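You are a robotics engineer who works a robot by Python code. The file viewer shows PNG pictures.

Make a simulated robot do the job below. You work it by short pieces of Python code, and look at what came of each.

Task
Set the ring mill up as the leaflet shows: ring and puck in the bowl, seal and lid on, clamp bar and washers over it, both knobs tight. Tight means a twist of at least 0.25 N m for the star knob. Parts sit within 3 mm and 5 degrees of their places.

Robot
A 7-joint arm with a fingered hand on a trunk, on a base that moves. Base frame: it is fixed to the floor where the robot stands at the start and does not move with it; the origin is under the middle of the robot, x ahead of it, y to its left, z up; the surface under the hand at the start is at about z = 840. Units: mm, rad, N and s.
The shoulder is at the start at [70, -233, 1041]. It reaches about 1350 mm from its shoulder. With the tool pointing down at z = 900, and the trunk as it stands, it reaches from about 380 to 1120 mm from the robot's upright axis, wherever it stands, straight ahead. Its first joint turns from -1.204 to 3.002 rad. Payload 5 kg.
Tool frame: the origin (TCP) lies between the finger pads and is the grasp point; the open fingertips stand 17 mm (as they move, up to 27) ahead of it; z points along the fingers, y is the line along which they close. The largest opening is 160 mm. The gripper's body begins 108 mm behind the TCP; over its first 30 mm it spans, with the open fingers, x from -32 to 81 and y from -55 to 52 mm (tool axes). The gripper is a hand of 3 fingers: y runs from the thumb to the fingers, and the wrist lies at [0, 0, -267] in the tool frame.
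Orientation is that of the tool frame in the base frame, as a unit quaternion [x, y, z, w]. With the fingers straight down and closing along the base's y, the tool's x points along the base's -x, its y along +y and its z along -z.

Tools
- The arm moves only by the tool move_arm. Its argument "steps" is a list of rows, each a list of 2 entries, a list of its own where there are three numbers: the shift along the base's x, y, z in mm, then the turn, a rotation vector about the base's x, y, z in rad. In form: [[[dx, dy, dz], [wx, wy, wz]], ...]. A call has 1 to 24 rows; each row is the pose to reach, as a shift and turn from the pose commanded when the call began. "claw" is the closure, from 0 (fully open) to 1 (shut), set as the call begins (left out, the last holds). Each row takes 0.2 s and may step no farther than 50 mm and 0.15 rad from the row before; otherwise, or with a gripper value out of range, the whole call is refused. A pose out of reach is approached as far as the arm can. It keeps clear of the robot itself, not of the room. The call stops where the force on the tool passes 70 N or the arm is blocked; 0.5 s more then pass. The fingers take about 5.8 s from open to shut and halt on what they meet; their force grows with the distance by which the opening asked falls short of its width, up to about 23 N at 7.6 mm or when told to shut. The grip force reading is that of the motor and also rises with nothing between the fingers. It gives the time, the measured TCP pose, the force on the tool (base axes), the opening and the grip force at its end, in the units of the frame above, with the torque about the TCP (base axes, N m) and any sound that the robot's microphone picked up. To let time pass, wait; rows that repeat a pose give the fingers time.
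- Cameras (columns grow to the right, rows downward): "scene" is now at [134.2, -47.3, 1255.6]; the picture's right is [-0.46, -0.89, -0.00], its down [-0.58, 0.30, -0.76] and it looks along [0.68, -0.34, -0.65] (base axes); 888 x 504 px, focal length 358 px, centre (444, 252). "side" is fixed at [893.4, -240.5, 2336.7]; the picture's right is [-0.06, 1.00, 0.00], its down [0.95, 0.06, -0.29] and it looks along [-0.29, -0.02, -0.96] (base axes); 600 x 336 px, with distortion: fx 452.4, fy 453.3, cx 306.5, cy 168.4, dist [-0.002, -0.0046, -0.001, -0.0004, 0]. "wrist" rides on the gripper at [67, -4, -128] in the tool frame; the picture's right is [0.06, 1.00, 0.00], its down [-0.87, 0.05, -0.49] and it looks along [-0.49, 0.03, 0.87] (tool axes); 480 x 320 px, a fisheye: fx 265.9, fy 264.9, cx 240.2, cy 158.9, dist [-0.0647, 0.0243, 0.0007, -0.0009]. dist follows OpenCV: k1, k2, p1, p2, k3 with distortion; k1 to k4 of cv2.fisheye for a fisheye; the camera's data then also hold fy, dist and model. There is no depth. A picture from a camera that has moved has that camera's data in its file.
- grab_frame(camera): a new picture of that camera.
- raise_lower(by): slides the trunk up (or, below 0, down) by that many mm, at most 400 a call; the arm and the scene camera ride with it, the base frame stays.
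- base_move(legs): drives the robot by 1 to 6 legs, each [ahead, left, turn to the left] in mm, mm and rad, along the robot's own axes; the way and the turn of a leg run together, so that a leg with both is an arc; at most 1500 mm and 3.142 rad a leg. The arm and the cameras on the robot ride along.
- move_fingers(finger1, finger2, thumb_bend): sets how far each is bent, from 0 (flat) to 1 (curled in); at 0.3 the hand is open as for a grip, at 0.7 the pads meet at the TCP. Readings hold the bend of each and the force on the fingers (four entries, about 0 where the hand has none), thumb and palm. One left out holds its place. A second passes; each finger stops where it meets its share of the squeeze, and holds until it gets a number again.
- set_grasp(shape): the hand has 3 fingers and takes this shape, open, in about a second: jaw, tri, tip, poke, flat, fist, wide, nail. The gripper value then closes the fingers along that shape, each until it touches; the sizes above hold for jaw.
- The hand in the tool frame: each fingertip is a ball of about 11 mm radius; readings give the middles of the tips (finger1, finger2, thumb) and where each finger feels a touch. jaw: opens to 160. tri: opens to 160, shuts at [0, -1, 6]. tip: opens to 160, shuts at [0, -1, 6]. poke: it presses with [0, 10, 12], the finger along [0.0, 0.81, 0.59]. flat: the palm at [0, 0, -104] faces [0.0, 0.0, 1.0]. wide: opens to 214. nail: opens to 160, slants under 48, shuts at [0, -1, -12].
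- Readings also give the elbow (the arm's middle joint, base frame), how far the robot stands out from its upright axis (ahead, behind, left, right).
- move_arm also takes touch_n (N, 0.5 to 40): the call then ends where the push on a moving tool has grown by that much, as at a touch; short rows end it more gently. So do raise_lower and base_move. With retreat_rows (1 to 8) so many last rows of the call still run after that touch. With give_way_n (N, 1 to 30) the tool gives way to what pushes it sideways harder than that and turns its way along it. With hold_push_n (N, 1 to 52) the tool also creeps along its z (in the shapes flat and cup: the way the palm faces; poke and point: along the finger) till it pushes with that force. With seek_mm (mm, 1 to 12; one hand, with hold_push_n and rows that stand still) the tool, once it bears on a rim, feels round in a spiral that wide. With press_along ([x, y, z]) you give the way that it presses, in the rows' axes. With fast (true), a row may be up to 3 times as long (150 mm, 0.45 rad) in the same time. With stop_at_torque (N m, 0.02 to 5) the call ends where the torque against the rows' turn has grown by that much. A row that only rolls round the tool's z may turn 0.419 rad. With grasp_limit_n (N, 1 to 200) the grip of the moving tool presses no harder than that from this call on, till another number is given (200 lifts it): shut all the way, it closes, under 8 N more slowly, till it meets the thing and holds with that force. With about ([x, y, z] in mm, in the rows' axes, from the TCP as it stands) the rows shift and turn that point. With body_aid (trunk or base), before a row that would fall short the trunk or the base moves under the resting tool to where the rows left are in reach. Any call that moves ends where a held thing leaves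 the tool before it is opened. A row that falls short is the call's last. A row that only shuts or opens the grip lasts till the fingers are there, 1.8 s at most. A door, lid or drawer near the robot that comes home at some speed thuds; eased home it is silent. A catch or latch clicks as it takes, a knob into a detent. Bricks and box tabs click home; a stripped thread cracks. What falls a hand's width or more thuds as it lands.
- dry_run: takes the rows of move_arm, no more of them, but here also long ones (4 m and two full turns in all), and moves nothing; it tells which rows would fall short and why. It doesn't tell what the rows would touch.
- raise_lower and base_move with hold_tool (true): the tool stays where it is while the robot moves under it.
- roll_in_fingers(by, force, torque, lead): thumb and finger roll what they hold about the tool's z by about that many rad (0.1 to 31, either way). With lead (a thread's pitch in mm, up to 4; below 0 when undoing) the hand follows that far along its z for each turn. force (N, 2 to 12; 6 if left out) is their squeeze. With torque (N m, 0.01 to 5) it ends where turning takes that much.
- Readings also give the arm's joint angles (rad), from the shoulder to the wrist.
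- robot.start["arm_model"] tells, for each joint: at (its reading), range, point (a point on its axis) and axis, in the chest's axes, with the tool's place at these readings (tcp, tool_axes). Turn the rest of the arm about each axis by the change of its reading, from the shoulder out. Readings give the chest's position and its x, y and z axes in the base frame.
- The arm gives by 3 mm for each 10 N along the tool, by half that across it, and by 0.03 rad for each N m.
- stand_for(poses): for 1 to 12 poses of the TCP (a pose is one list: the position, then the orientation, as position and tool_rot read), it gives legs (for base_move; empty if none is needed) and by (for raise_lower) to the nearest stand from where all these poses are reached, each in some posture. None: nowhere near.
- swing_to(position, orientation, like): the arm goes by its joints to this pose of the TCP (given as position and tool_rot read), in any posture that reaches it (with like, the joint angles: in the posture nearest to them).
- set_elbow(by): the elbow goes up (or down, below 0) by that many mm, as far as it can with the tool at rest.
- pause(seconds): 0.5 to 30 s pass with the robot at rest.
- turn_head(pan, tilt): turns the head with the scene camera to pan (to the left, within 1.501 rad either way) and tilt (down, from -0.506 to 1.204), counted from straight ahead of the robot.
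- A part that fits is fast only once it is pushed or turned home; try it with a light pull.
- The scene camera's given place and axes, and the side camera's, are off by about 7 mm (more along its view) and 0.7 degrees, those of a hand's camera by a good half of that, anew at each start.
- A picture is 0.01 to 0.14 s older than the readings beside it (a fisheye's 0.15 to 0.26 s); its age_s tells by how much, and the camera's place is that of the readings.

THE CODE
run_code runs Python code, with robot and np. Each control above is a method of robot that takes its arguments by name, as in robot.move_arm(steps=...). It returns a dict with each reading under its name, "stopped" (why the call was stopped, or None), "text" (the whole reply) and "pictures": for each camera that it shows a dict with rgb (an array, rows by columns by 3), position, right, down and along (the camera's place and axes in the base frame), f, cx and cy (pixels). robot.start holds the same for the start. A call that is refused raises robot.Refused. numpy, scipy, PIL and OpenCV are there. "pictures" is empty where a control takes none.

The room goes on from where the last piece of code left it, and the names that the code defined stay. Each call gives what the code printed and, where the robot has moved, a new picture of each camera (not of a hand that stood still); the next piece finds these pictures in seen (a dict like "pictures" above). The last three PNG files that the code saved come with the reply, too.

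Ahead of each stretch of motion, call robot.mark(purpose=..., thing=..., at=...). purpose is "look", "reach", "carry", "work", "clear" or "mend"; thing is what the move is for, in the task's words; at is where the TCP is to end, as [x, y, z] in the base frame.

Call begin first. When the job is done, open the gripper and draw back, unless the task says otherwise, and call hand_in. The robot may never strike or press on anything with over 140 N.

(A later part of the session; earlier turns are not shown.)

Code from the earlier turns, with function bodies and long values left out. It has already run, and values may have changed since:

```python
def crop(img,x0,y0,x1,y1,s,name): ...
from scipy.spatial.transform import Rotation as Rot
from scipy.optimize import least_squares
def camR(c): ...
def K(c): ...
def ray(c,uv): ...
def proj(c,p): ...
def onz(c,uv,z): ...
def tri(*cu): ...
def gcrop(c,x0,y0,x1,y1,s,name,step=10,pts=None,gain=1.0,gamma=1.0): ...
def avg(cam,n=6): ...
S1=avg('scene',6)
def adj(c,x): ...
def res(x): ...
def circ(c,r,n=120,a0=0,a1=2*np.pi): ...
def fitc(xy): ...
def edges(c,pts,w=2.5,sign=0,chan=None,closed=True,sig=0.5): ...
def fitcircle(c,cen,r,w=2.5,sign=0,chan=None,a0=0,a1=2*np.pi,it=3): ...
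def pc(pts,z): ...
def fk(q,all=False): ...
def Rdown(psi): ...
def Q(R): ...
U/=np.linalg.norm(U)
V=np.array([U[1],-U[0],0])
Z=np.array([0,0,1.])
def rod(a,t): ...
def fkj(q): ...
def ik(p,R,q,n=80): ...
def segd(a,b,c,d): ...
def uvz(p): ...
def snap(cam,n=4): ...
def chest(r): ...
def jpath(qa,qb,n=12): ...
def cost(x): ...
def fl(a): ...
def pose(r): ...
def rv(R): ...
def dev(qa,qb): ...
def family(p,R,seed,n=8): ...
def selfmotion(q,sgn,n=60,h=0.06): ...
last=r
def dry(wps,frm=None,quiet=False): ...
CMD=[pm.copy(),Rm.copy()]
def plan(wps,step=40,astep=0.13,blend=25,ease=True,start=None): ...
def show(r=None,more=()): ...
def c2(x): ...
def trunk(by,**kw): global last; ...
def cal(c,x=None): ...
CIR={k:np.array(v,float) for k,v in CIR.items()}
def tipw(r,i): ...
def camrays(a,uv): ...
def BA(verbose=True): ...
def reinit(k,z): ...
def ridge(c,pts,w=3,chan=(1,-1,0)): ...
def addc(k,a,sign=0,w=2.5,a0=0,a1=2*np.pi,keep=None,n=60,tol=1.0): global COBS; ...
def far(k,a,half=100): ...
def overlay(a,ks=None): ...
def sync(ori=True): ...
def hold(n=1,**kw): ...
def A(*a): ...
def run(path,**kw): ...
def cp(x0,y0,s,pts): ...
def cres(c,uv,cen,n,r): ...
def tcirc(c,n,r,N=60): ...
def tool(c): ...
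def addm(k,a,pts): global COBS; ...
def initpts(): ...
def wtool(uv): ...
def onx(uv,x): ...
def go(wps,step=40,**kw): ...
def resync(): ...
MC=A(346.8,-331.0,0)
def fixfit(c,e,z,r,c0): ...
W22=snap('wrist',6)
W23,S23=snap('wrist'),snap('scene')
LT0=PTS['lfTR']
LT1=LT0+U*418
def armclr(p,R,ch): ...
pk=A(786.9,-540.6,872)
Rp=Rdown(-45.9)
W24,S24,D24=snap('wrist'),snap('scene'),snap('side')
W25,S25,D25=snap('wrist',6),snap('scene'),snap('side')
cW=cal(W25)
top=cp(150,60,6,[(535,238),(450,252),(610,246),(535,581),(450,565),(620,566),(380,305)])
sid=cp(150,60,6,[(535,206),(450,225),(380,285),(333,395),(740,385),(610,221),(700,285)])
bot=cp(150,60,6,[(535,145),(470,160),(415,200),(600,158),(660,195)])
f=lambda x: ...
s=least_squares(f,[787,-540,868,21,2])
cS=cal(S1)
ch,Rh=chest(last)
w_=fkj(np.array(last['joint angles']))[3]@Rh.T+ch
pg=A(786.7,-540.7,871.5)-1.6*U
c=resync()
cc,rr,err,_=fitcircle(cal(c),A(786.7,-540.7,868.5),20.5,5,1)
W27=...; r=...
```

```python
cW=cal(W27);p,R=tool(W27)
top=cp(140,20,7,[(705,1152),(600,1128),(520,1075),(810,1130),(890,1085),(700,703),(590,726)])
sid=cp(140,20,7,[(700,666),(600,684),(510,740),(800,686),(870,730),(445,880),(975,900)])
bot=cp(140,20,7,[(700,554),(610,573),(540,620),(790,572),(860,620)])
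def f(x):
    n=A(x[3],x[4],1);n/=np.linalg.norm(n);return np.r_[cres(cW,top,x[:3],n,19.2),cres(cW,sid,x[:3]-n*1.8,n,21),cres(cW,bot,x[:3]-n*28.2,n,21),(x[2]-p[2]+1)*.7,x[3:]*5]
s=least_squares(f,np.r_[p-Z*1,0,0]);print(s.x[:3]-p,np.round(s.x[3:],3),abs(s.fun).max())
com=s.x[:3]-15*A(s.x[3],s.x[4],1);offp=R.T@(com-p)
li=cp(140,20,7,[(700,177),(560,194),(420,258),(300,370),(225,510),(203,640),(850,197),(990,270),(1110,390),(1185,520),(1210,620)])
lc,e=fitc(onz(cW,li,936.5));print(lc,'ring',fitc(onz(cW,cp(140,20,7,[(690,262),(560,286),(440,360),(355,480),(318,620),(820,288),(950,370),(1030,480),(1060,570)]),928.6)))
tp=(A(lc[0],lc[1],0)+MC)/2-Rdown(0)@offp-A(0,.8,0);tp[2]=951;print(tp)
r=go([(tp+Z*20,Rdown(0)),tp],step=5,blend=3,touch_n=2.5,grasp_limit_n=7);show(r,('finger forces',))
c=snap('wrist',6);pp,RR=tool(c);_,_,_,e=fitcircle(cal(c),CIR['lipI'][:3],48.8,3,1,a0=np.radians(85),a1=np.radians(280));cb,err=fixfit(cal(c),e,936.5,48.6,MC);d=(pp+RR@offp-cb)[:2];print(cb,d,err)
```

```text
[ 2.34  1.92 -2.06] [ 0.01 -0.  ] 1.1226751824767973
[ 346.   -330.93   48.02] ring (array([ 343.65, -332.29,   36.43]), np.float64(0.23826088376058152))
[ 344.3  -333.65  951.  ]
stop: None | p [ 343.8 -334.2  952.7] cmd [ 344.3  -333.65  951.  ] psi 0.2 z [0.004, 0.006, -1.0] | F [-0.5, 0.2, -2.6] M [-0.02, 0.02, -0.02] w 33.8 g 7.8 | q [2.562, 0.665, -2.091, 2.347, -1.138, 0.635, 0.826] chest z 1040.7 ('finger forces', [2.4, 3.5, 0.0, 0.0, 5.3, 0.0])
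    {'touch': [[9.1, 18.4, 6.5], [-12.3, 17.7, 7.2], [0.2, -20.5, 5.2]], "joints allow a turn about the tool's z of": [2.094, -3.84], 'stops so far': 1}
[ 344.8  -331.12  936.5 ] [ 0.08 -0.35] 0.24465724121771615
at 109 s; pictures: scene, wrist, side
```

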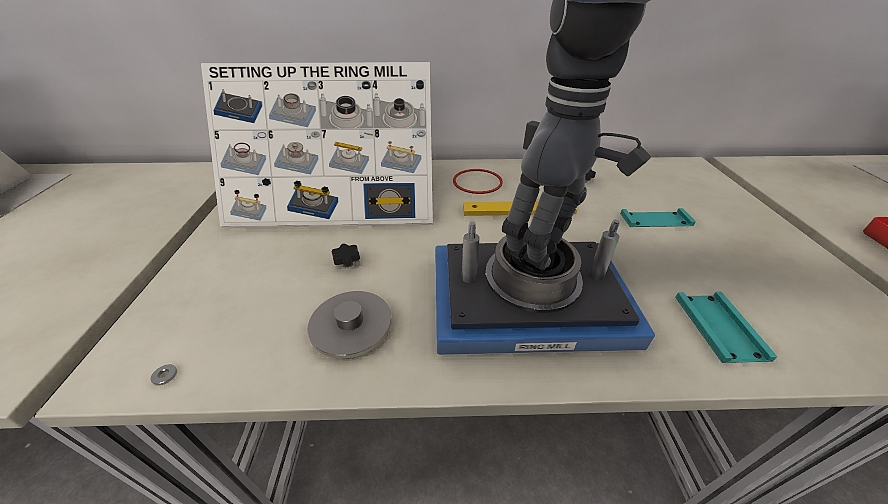

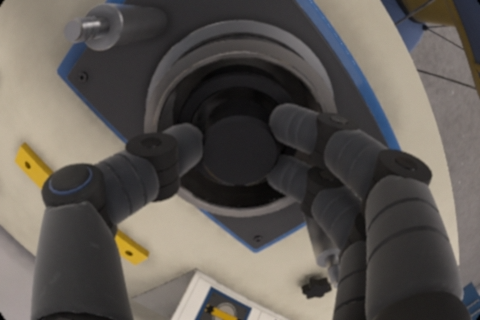

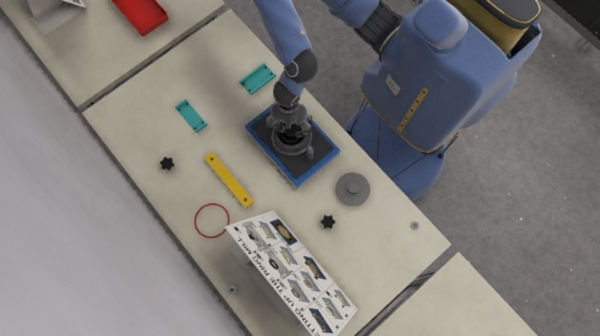

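```python
robot.mark(purpose='clear',thing='puck',at=fl(tp))
r=hold(1,claw=0.66);show(r,('fingertips',))
W28,S28=snap('wrist',10),snap('scene',6);cW=cal(W28)
gcrop(W28,140,40,340,220,7,'a.png',gamma=.6,gain=2.2,pts=np.r_[proj(cW,circ(cb,48.6)),proj(cW,circ(cb-Z*8,37.4)),proj(cW,circ(cb-Z*9.5,21,50))])
```

```text
stop: None | p [ 344.5 -332.9  951.7] cmd [ 344.3  -333.65  951.  ] psi 0.2 z [0.004, 0.006, -1.0] | F [-0.4, 0.3, 0.1] M [0.03, -0.01, -0.01] w 54.7 g 0.0 | q [2.56, 0.663, -2.091, 2.346, -1.138, 0.634, 0.827] chest z 1040.7 ('fingertips', [[15.1, 37.2, 5.3], [-15.4, 37.7, 7.7], [0.1, -39.1, 3.8]])
    {'mean force': [-0.14, 0.04, -1.21], "joints allow a turn about the tool's z of": [2.094, -3.84], 'stops so far': 1}
at 110 s; pictures: scene, wrist, side, a.png
```

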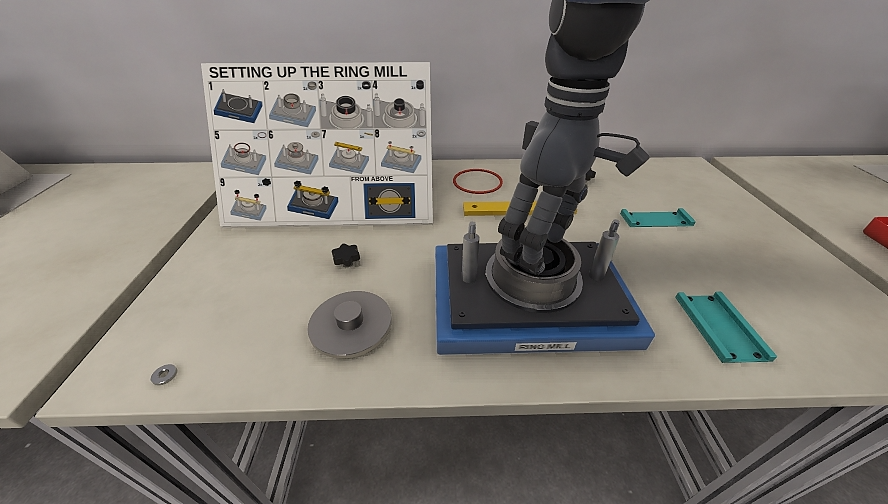

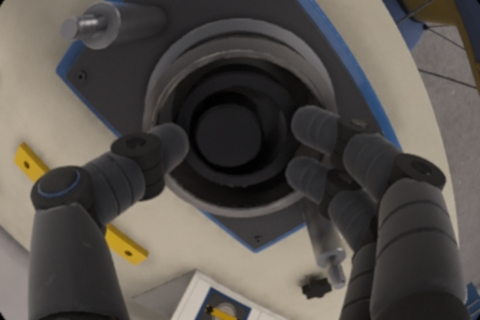

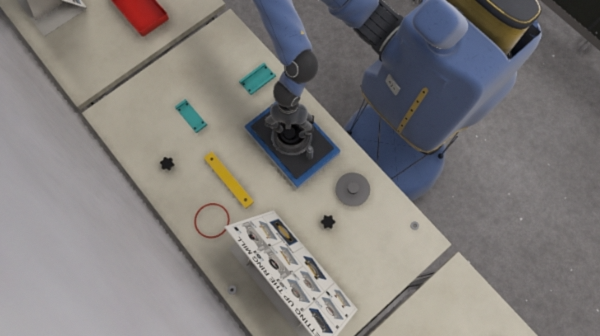

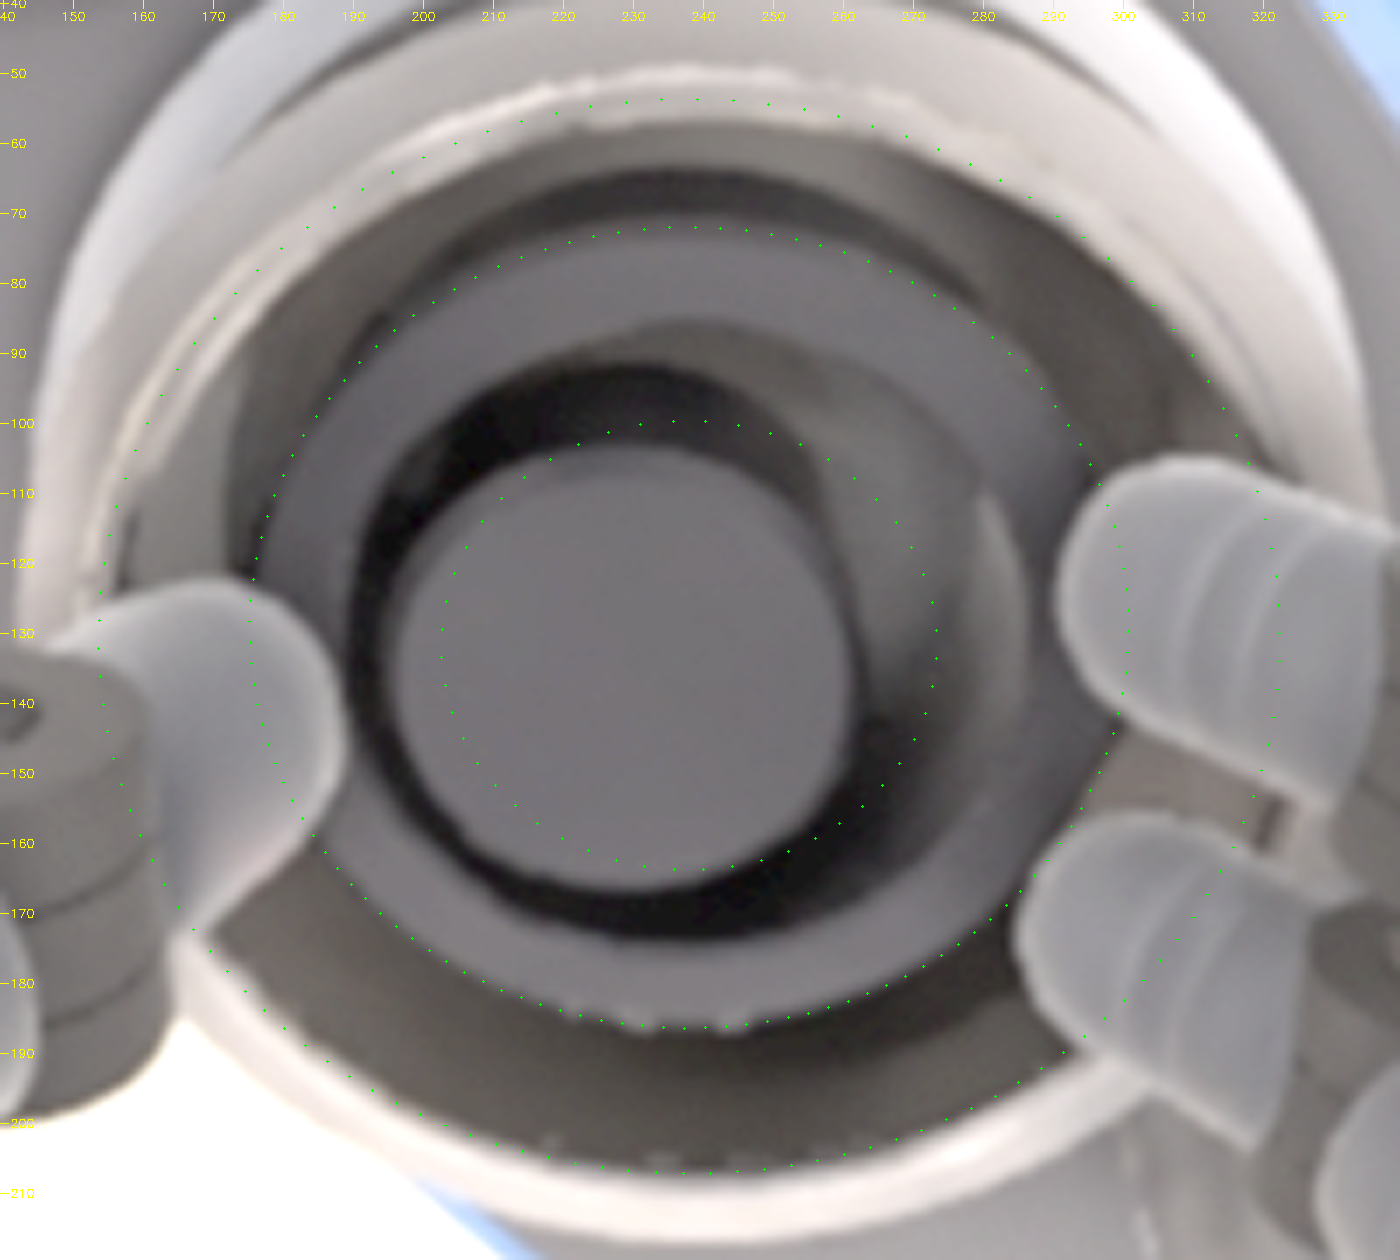

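```python
li=cp(140,40,7,[(690,121),(520,145),(370,215),(230,355),(140,500),(860,143),(1020,218),(1150,325),(690,1173),(530,1152),(380,1090),(250,990),(860,1150),(1010,1090)])
lc,e=fitc(onz(cW,li,936.5))
top=cp(140,40,7,[(625,890),(520,866),(440,800),(398,690),(730,868),(810,800),(850,690),(625,480),(520,503),(730,502)])
pc_,e=fitc(onz(cW,top,928.7));print(lc,pc_,fitc(onz(cW,cp(140,40,7,[(690,318),(570,346),(460,418),(375,520),(350,640),(690,941),(570,920),(460,858),(385,770),(810,920),(920,860),(1028,650),(985,490),(820,348)]),928.7)))
dp=A(*(pc_-lc)[:2],0);print(dp)
pt_=MC+dp+A(0,79.5,0)
robot.mark(purpose='work',thing='puck',at=fl(pt_+Z*943))
r=go([pose(last)[0]+Z*14],step=8)
r=go([(pt_+Z*964,Rdown(0))],step=9,claw=0.16);show(r,('fingertips',))
resync();tt=tipw(last,2);pt_=CMD[0]+(MC+dp-tt)*[1,1,0];pt_[2]=0
r=run(plan([(pt_+Z*955,Rdown(0)),pt_+Z*936],step=2.5,blend=0,ease=False),touch_n=4);show(r,('fingertips','finger forces'))
W29=snap('wrist',8)
gcrop(W29,20,40,240,220,6,'a.png',gamma=.6,gain=2.2,pts=overlay(W29,['lipI']))
```

```text
[ 345.68 -330.61   47.7 ] [ 347.89 -336.48   19.21] (array([ 343.8 , -331.14,   28.46]), np.float64(0.0864320351447656))
[ 2.21 -5.87  0.  ]
stop: None | p [ 347.5 -258.9  964. ] cmd [ 349.01 -257.37  964.  ] psi 0.1 z [-0.006, -0.004, -1.0] | F [0.5, -0.3, 0.0] M [0.02, -0.01, 0.01] w 133.7 g 0.0 | q [2.58, 0.581, -1.988, 2.409, -1.063, 0.679, 1.031] chest z 1040.8 ('fingertips', [[15.5, 78.1, 6.3], [-14.6, 76.8, 7.0], [-0.8, -78.5, 5.4]])
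    {"joints allow a turn about the tool's z of": [1.92, -4.014], 'stops so far': 1}
stop: stopped in row 11: the force on the tool changed by as much as was asked; the commanded pose now lies on the row's line, as far along as the tool got | p [ 349.4 -257.4  945.2] cmd [ 349.4 -257.4  945.2] psi -0.2 z [0.004, -0.006, -1.0] | F [-0.3, -1.0, 0.7] M [-0.11, -0.03, 0.0] w 134.3 g 0.0 | q [2.546, 0.579, -1.986, 2.429, -1.056, 0.632, 1.059] chest z 1040.8 ('fingertips', [[15.5, 78.1, 6.3], [-14.6, 76.8, 7.0], [0.0, -79.8, 4.8]]) ('finger forces', [0.0, 0.1, 0.0, 0.0, 1.1, 0.0])
    {'touch': [None, None, [1.7, -85.5, 16.1]], "joints allow a turn about the tool's z of": [1.92, -4.014], 'stops so far': 1, 'stopped in row 11': "the force on the tool changed by as much as was asked; the commanded pose now lies on the row's line, as far along as the tool got"}
at 116 s; pictures: scene, wrist, side, a.png
```

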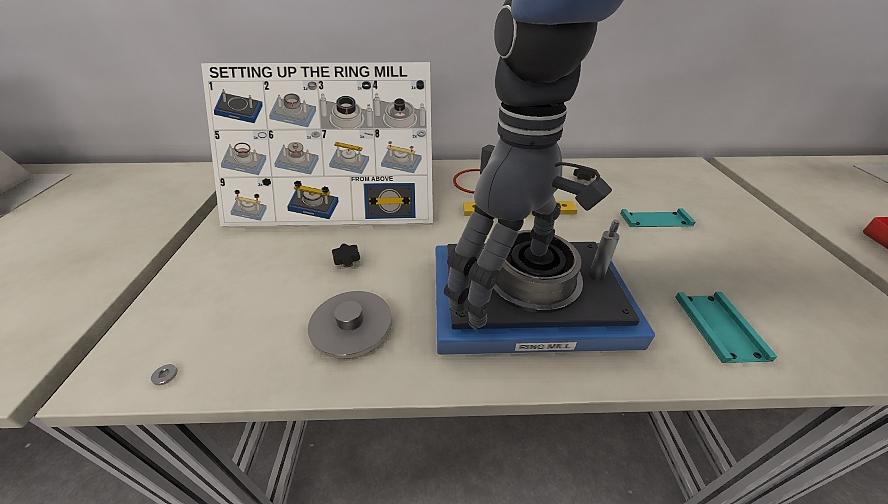

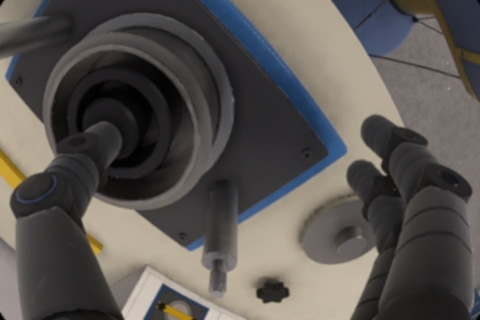

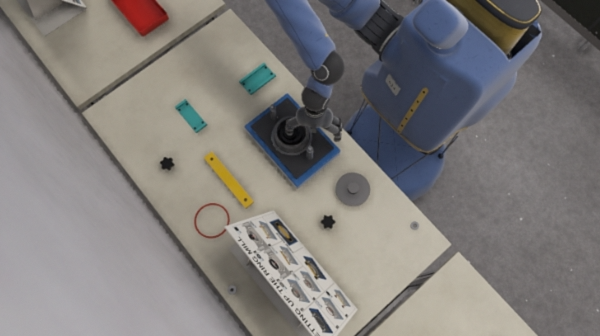

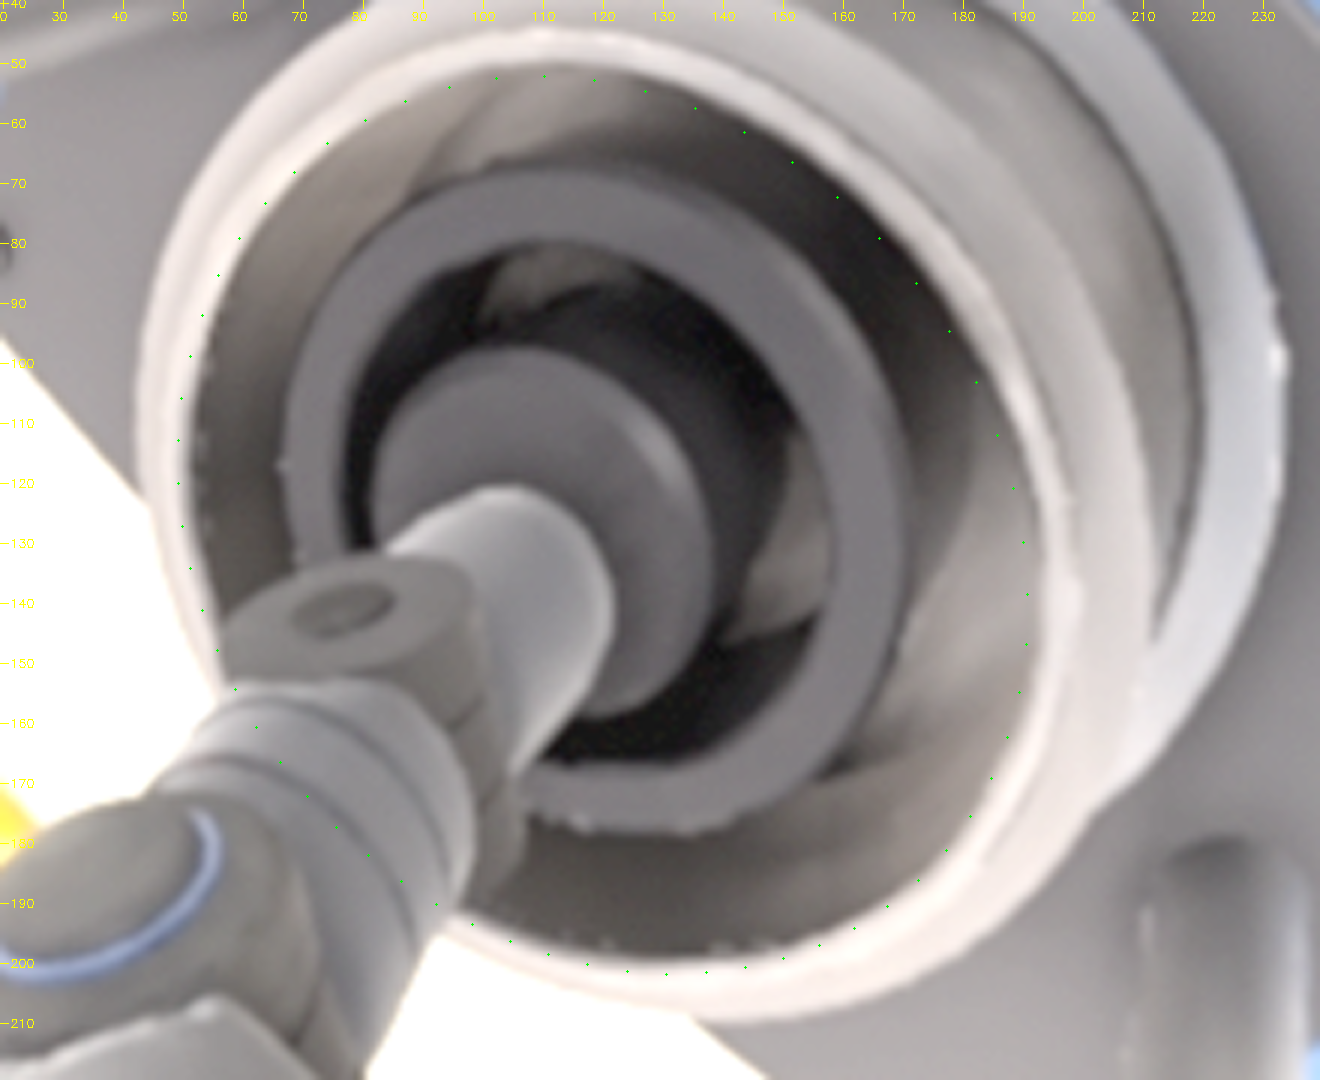

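```python
c0=CMD[0].copy();d=-dp+A(-.5,-.1,0)
r=run([(c0-Z*1.2,CMD[1]),(c0-Z*2.2,CMD[1])]+[(c0-Z*2.2+d*k,CMD[1]) for k in(.15,.4,.65,.85,1)]);show(r,('fingertips','finger forces'))
W30=snap('wrist',8);cW=cal(W30)
l2=fitcircle(cW,CIR['lipI'][:3],48.6,4,1,a0=np.radians(10),a1=np.radians(280));print(l2[:3]);cb=l2[0]
gcrop(W30,20,40,240,220,6,'a.png',gamma=.6,gain=2.2,pts=np.r_[proj(cW,circ(cb,l2[1])),proj(cW,circ(cb-Z*7.8,37.4)),proj(cW,circ(cb-Z*9.5,21,50))])
```

```text
stop: None | p [ 346.1 -251.4  944.3] cmd [ 346.69 -251.63  943.  ] psi -0.1 z [0.004, -0.014, -1.0] | F [0.0, -1.7, 4.5] M [-0.43, 0.06, 0.01] w 134.5 g 0.1 | q [2.548, 0.574, -1.977, 2.442, -1.054, 0.627, 1.079] chest z 1041.9 ('fingertips', [[15.5, 78.1, 6.3], [-14.6, 76.8, 7.0], [0.6, -80.0, 4.0]]) ('finger forces', [0.0, 0.0, 0.1, 0.0, 4.3, 0.0])
    {'touch': [None, None, [2.0, -87.7, 16.0]], "joints allow a turn about the tool's z of": [1.92, -4.014], 'stops so far': 1}
(array([ 345.91, -329.04,  936.47]), np.float64(48.470073036218594), np.float64(0.21092813609080352))
at 118 s; pictures: scene, wrist, side, a.png
```

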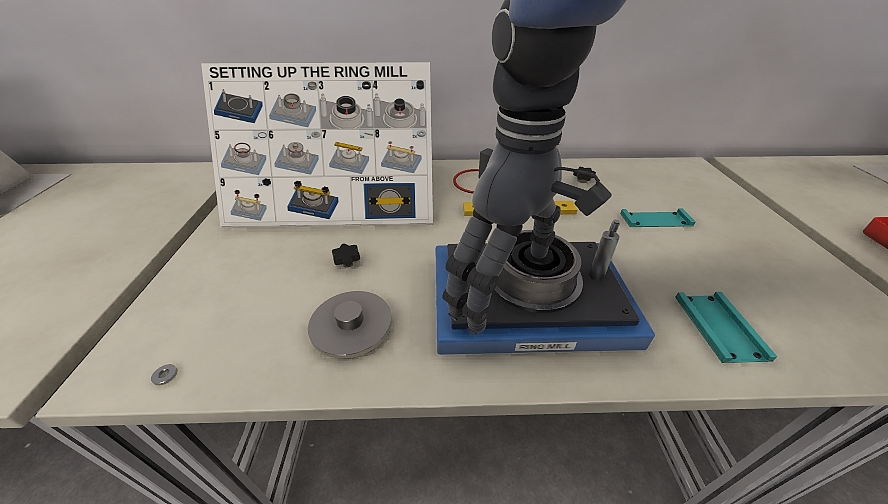

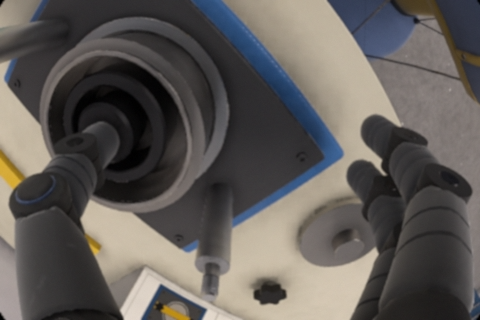

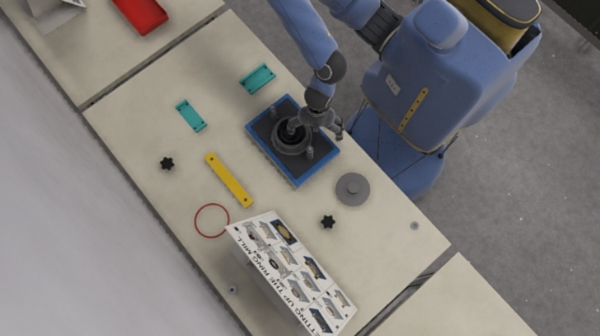

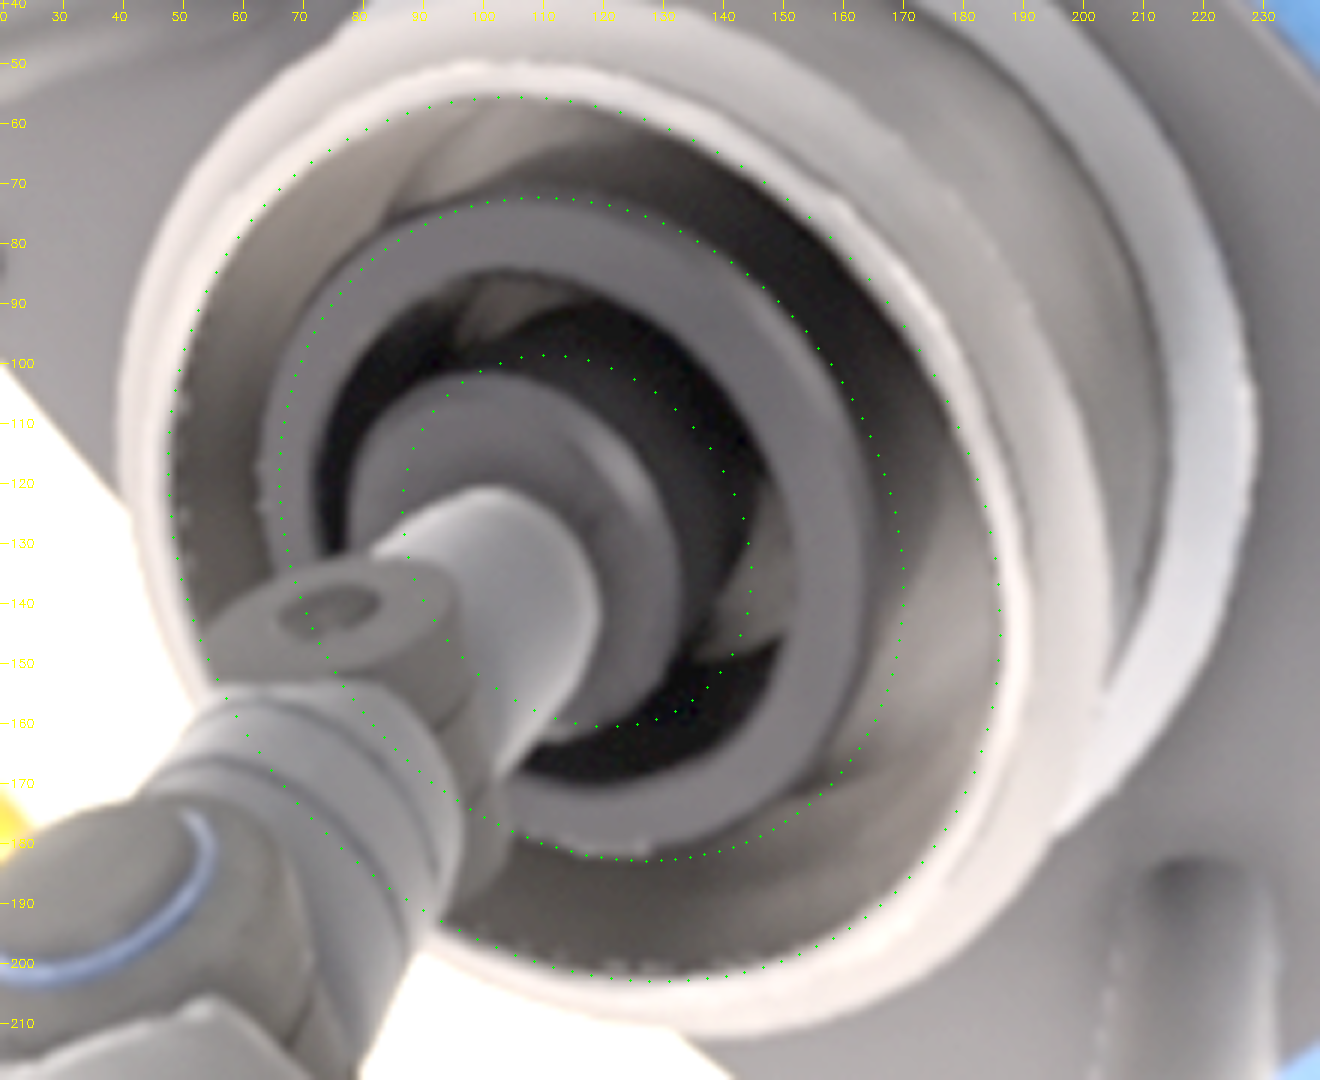

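```python
MOBS=[('lip',W28,li),('ri',W28,cp(140,40,7,[(690,318),(570,346),(460,418),(375,520),(350,640),(690,941),(570,920),(460,858),(385,770),(810,920),(920,860),(1028,650),(985,490),(820,348)])),
('ro',W28,cp(140,40,7,[(690,215),(560,240),(420,315),(300,450),(255,560),(690,1030),(560,1008),(430,945),(335,860),(830,1006),(950,940),(820,238),(960,310)])),('pk',W28,top),
('lip',W29,cp(20,40,6,[(540,62),(420,85),(310,160),(230,280),(195,420),(198,560),(215,640),(680,85),(820,170),(940,295),(1015,440),(1043,580),(1030,730),(970,850),(860,928),(720,960),(580,950),(480,920)])),
('ro',W29,cp(20,40,6,[(550,167),(440,190),(350,265),(297,370),(284,470),(296,560),(670,190),(780,260),(865,370),(905,490),(903,620),(865,725),(790,795),(690,828),(560,820)])),
('ri',W29,cp(20,40,6,[(550,240),(460,262),(385,325),(346,420),(345,530),(650,265),(740,335),(805,430),(830,540),(815,650),(760,728),(670,762),(560,763)])),
('lip',W30,cp(20,40,6,[(500,98),(390,120),(280,198),(205,310),(171,450),(175,570),(640,118),(780,200),(900,325),(975,470),(1002,610),(990,750),(930,868),(825,948),(690,981),(550,968),(450,935)])),
('ro',W30,cp(20,40,6,[(515,196),(410,220),(322,292),(270,400),(260,490),(270,565),(630,215),(740,285),(825,392),(862,510),(862,640),(828,745),(755,815),(650,850),(530,838)])),
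('ri',W30,cp(20,40,6,[(510,267),(425,290),(352,352),(317,445),(318,545),(610,290),(700,358),(768,455),(795,565),(780,675),(725,750),(635,786),(530,783)]))]
gcrop(W23,220,10,370,160,8,'a.png',gamma=.6,gain=2);gcrop(W22,230,60,430,245,7,'b.png',gamma=.6,gain=2.2);gcrop(S23,490,222,590,292,14,'c.png',gamma=.6,gain=1.8)
```

```text
at 118 s; pictures: a.png, b.png, c.png
```

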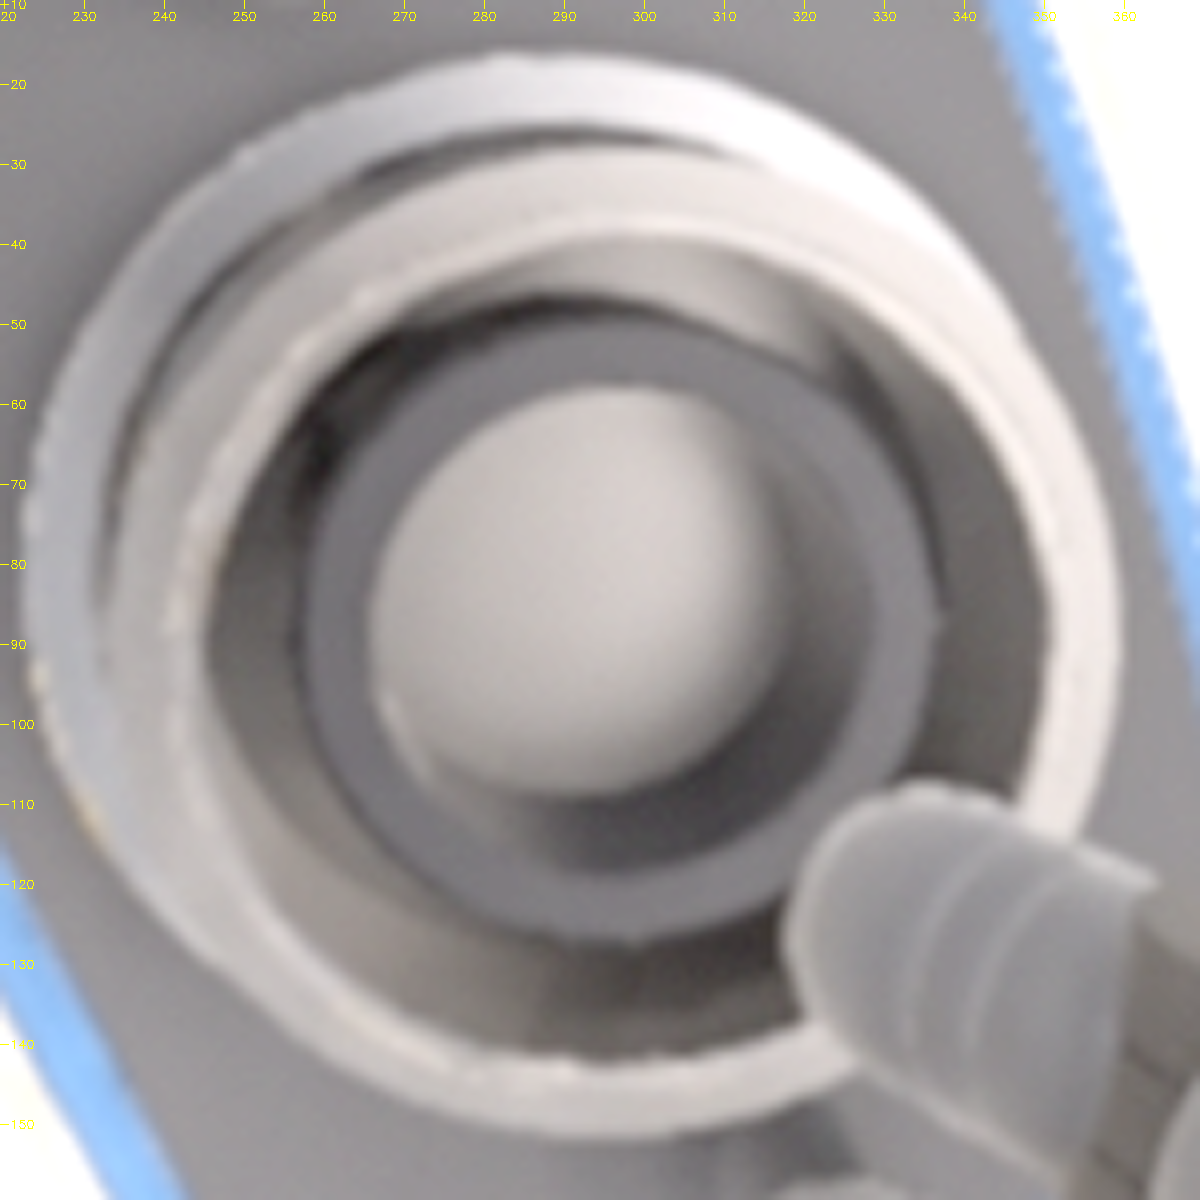

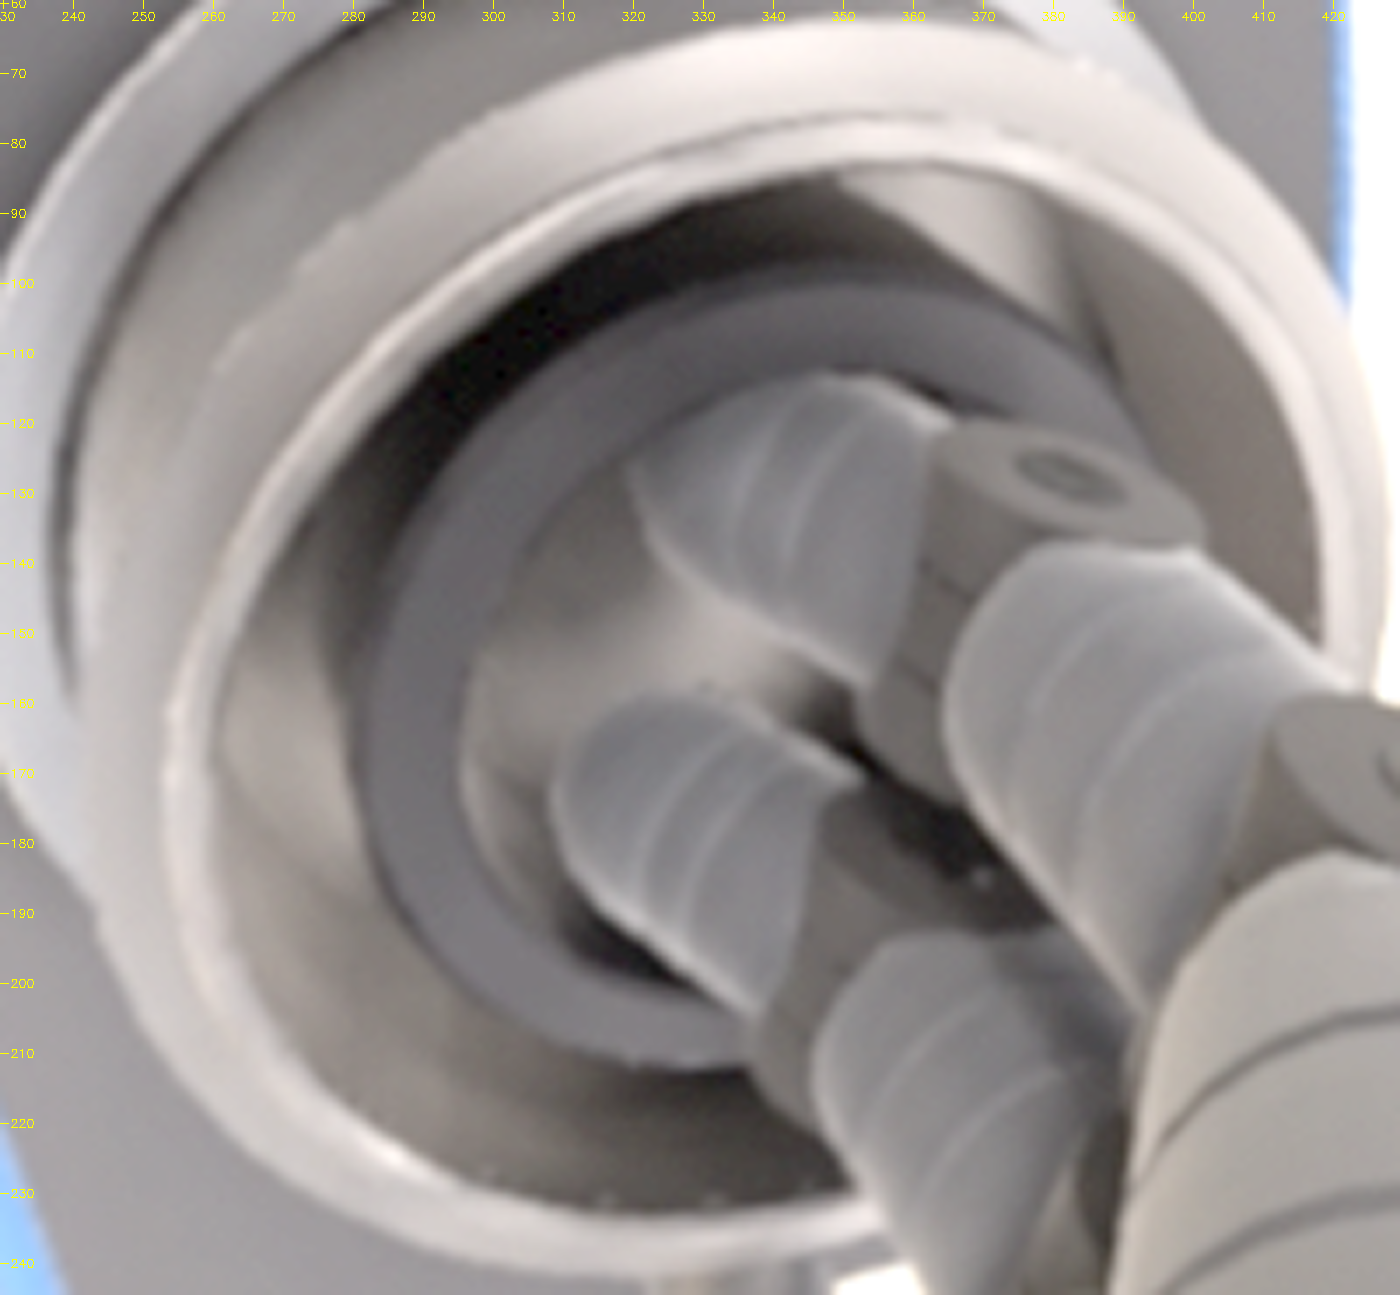

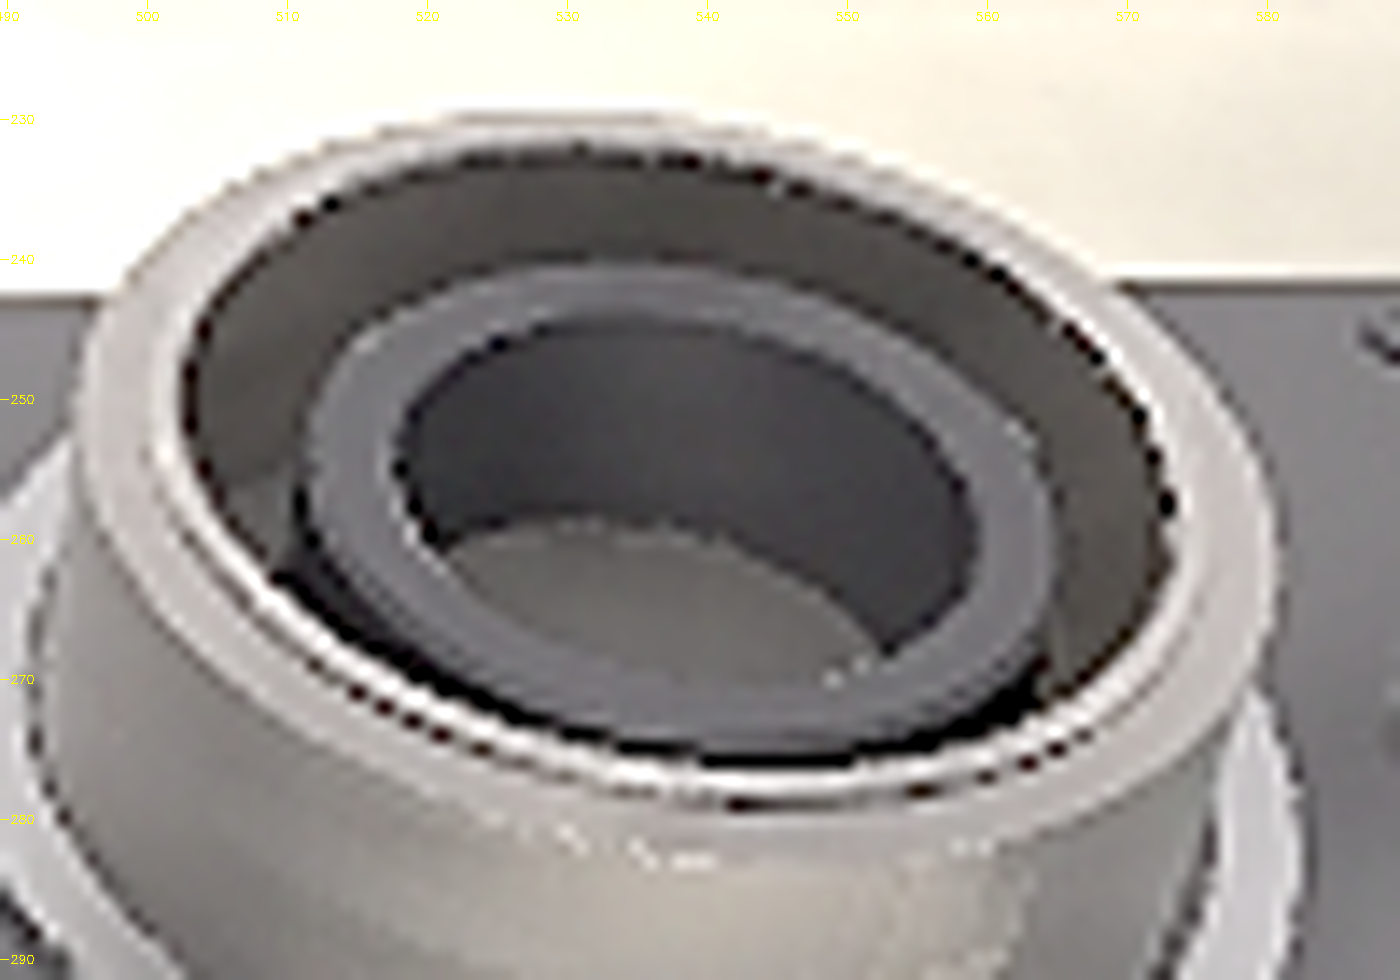

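```python
MOBS+=[('lip',W23,cp(220,10,8,[(640,235),(480,272),(350,355),(250,485),(206,640),(240,820),(330,965),(470,1052),(610,1067),(780,1032),(1020,800),(1052,630),(1015,470),(920,345),(790,265)])),
('ro',W23,cp(220,10,8,[(630,316),(500,343),(390,422),(322,530),(303,650),(335,780),(420,878),(520,928),(620,942),(760,908),(895,770),(936,620),(910,490),(835,390),(740,335)])),
('ri',W23,cp(220,10,8,[(620,385),(520,408),(435,468),(380,560),(369,640),(395,745),(460,825),(540,868),(620,877),(720,855),(810,785),(865,690),(875,610),(850,510),(790,440),(705,395)])),
('lip',W22,cp(230,60,7,[(900,163),(740,188),(580,255),(430,368),(300,520),(225,670),(210,810),(245,990),(340,1120),(480,1192),(650,1215),(830,1197),(1060,195),(1190,280),(1280,400),(1322,560)])),
('ro',W22,cp(230,60,7,[(850,280),(710,302),(570,372),(440,510),(370,660),(365,800),(415,925),(510,1018),(610,1060),(700,1070),(970,300),(1070,360),(1140,440)])),
('lip',S23,cp(490,222,14,[(178,390),(200,305),(290,212),(420,160),(580,140),(760,163),(950,240),(1090,335),(1160,440),(1180,530),(1150,640),(1060,715),(930,757),(780,770),(600,748),(430,690),(280,590),(205,495)])),
('ro',S23,cp(490,222,14,[(305,470),(325,375),(410,305),(520,268),(640,260),(790,285),(930,350),(1020,430),(1058,540),(1035,640),(960,705),(860,738),(750,745),(610,722),(470,668),(360,580)])),
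('ri',S23,cp(490,222,14,[(390,455),(420,378),(500,330),(630,312),(780,340),(900,410),(965,485),(978,560),(940,635),(850,680),(740,692),(610,672),(490,615),(415,540)]))]
def relfit(MOBS):
    pics=[]
    for k,c,e in MOBS:
        if not any(c is q for q in pics):pics.append(c)
    D=[(k,[c is q for q in pics].index(True),cal(c),ray(cal(c),e)) for k,c,e in MOBS]
    def f(x,rep=False):
        G={'lip':(MC[0],MC[1],x[0],x[1]),'ro':(MC[0]+x[2],MC[1]+x[3],929,x[4]),'ri':(MC[0]+x[2],MC[1]+x[3],929,x[5]),'pk':(MC[0]+x[6],MC[1]+x[7],929,19.2),'pks':(MC[0]+x[6],MC[1]+x[7],927.2,21)};r=[x[8:]/1.2,x[6:8]*.01]
        for k,i,c,d in D:
            o=c['position']+x[8+3*i:11+3*i];g=G[k];t=(g[2]-o[2])/d[:,2];e=np.linalg.norm(o[:2]+d[:,:2]*t[:,None]-g[:2],axis=1)-g[3];r.append(e/t*c['f']/.6)
            if rep:print(k,i,'%.2f %.2f'%(e.mean(),e.std()),end='; ')
        return np.concatenate(r)
    s=least_squares(f,np.r_[936,48.5,0,0,37.4,29,0,0,np.zeros(3*len(pics))],loss='soft_l1');f(s.x,True)
    print('\nlip z,r',s.x[:2],'ring',s.x[2:6],'puck',s.x[6:8],'\n',s.x[8:].reshape(-1,3));return s.x
x=relfit(MOBS)
```

```text
lip 0 -0.23 0.45; ri 0 -0.45 0.48; ro 0 0.53 0.44; pk 0 0.28 0.13; lip 1 0.14 0.73; ro 1 -0.08 0.27; ri 1 -0.02 0.32; lip 2 -0.02 0.51; ro 2 -0.16 0.33; ri 2 0.11 0.26; lip 3 -0.22 0.51; ro 3 0.13 0.33; ri 3 0.28 0.31; lip 4 0.10 0.48; ro 4 -0.17 0.32; lip 5 -0.25 0.88; ro 5 0.32 0.33; ri 5 0.06 0.81; 
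lip z,r [935.13  49.27] ring [-2.1  -1.49 37.26 29.27] puck [ 1.59 -6.66] 
 [[-0.48 -1.14  2.3 ]
 [ 0.03 -0.4  -0.21]
 [-0.26 -0.79  0.07]
 [-0.01  0.72 -1.92]
 [ 0.23 -0.5  -0.49]
 [ 0.22 -0.2  -0.4 ]]
at 118 s; pictures: none, as the robot has not moved
```

```python
Rt=Rdown(-35)@Rot.from_rotvec([np.radians(12),0,0]).as_matrix();print(Rt[:,2])
TH=A(0,-92.5,5.3)
def thumb_at(b): return b-Rt@TH
b0=MC+A(1.6,-6.7,0)+A(-.5,2,0)
tp=thumb_at(b0+Z*952);print(tp,[uvz(thumb_at(b0+Z*937)+Rt@A(xx,91,6)-MC) for xx in(15,-15)])
resync();path=plan([CMD[0]+Z*14,(tp+Z*4,Rt),tp],step=16,astep=.11,blend=3);t=dry(path+[(tp-Z*16,Rt)])
if t.startswith('every'):
    robot.mark(purpose='work',thing='puck',at=fl(tp-Z*14))
    r=run(path,claw=0.0);show(r,('fingertips',))
    resync();r=run(plan([(thumb_at(b0+Z*947),Rt),thumb_at(b0+Z*931)],step=2,blend=0,ease=False),touch_n=3);show(r,('fingertips','finger forces'));print(tipw(last,2)-MC)
    W31=snap('wrist',8);cW=cal(W31)
    gcrop(W31,20,40,240,220,6,'a.png',gamma=.6,gain=2.2,pts=overlay(W31,['lipI']))
```

```text
[-0.12 -0.17 -0.98]
[ 400.43 -260.68  937.95] [array([170.8 , -44.48, 898.16]), array([176.47, -15.02, 898.16])]
every row is in reach
stop: None | p [ 398.8 -261.   937.7] cmd [ 400.43 -260.68  937.95] psi -34.9 z [-0.116, -0.156, -0.981] | F [0.6, 0.5, 0.2] M [-0.01, -0.01, 0.02] w 159.3 g 0.2 | q [2.517, 0.353, -2.002, 2.311, -1.152, 0.635, 1.651] chest z 1040.4 ('fingertips', [[14.8, 91.4, 5.8], [-14.9, 89.9, 6.2], [0.4, -91.1, 4.8]])
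    {"joints allow a turn about the tool's z of": [1.222, -4.712], 'stops so far': 1}
stop: stopped in row 8: the force on the tool changed by as much as was asked; the commanded pose now lies on the row's line, as far along as the tool got | p [ 401.8 -261.   926.2] cmd [ 401.8 -261.   926.2] psi -35.0 z [-0.119, -0.171, -0.978] | F [0.2, 0.4, 1.4] M [-0.08, 0.06, 0.01] w 159.3 g 0.1 | q [2.499, 0.333, -2.002, 2.314, -1.154, 0.611, 1.669] chest z 1040.4 ('fingertips', [[14.8, 91.4, 5.8], [-14.9, 89.9, 6.2], [0.2, -92.0, 5.3]]) ('finger forces', [0.0, 0.1, 0.1, 0.0, 1.3, 0.1])
    {'touch': [None, None, [0.1, -89.6, 15.2]], "joints allow a turn about the tool's z of": [1.222, -4.712], 'stops so far': 1, 'stopped in row 8': "the force on the tool changed by as much as was asked; the commanded pose now lies on the row's line, as far along as the tool got"}
[  2.57  -4.49 940.18]
at 122 s; pictures: scene, wrist, side, a.png
```

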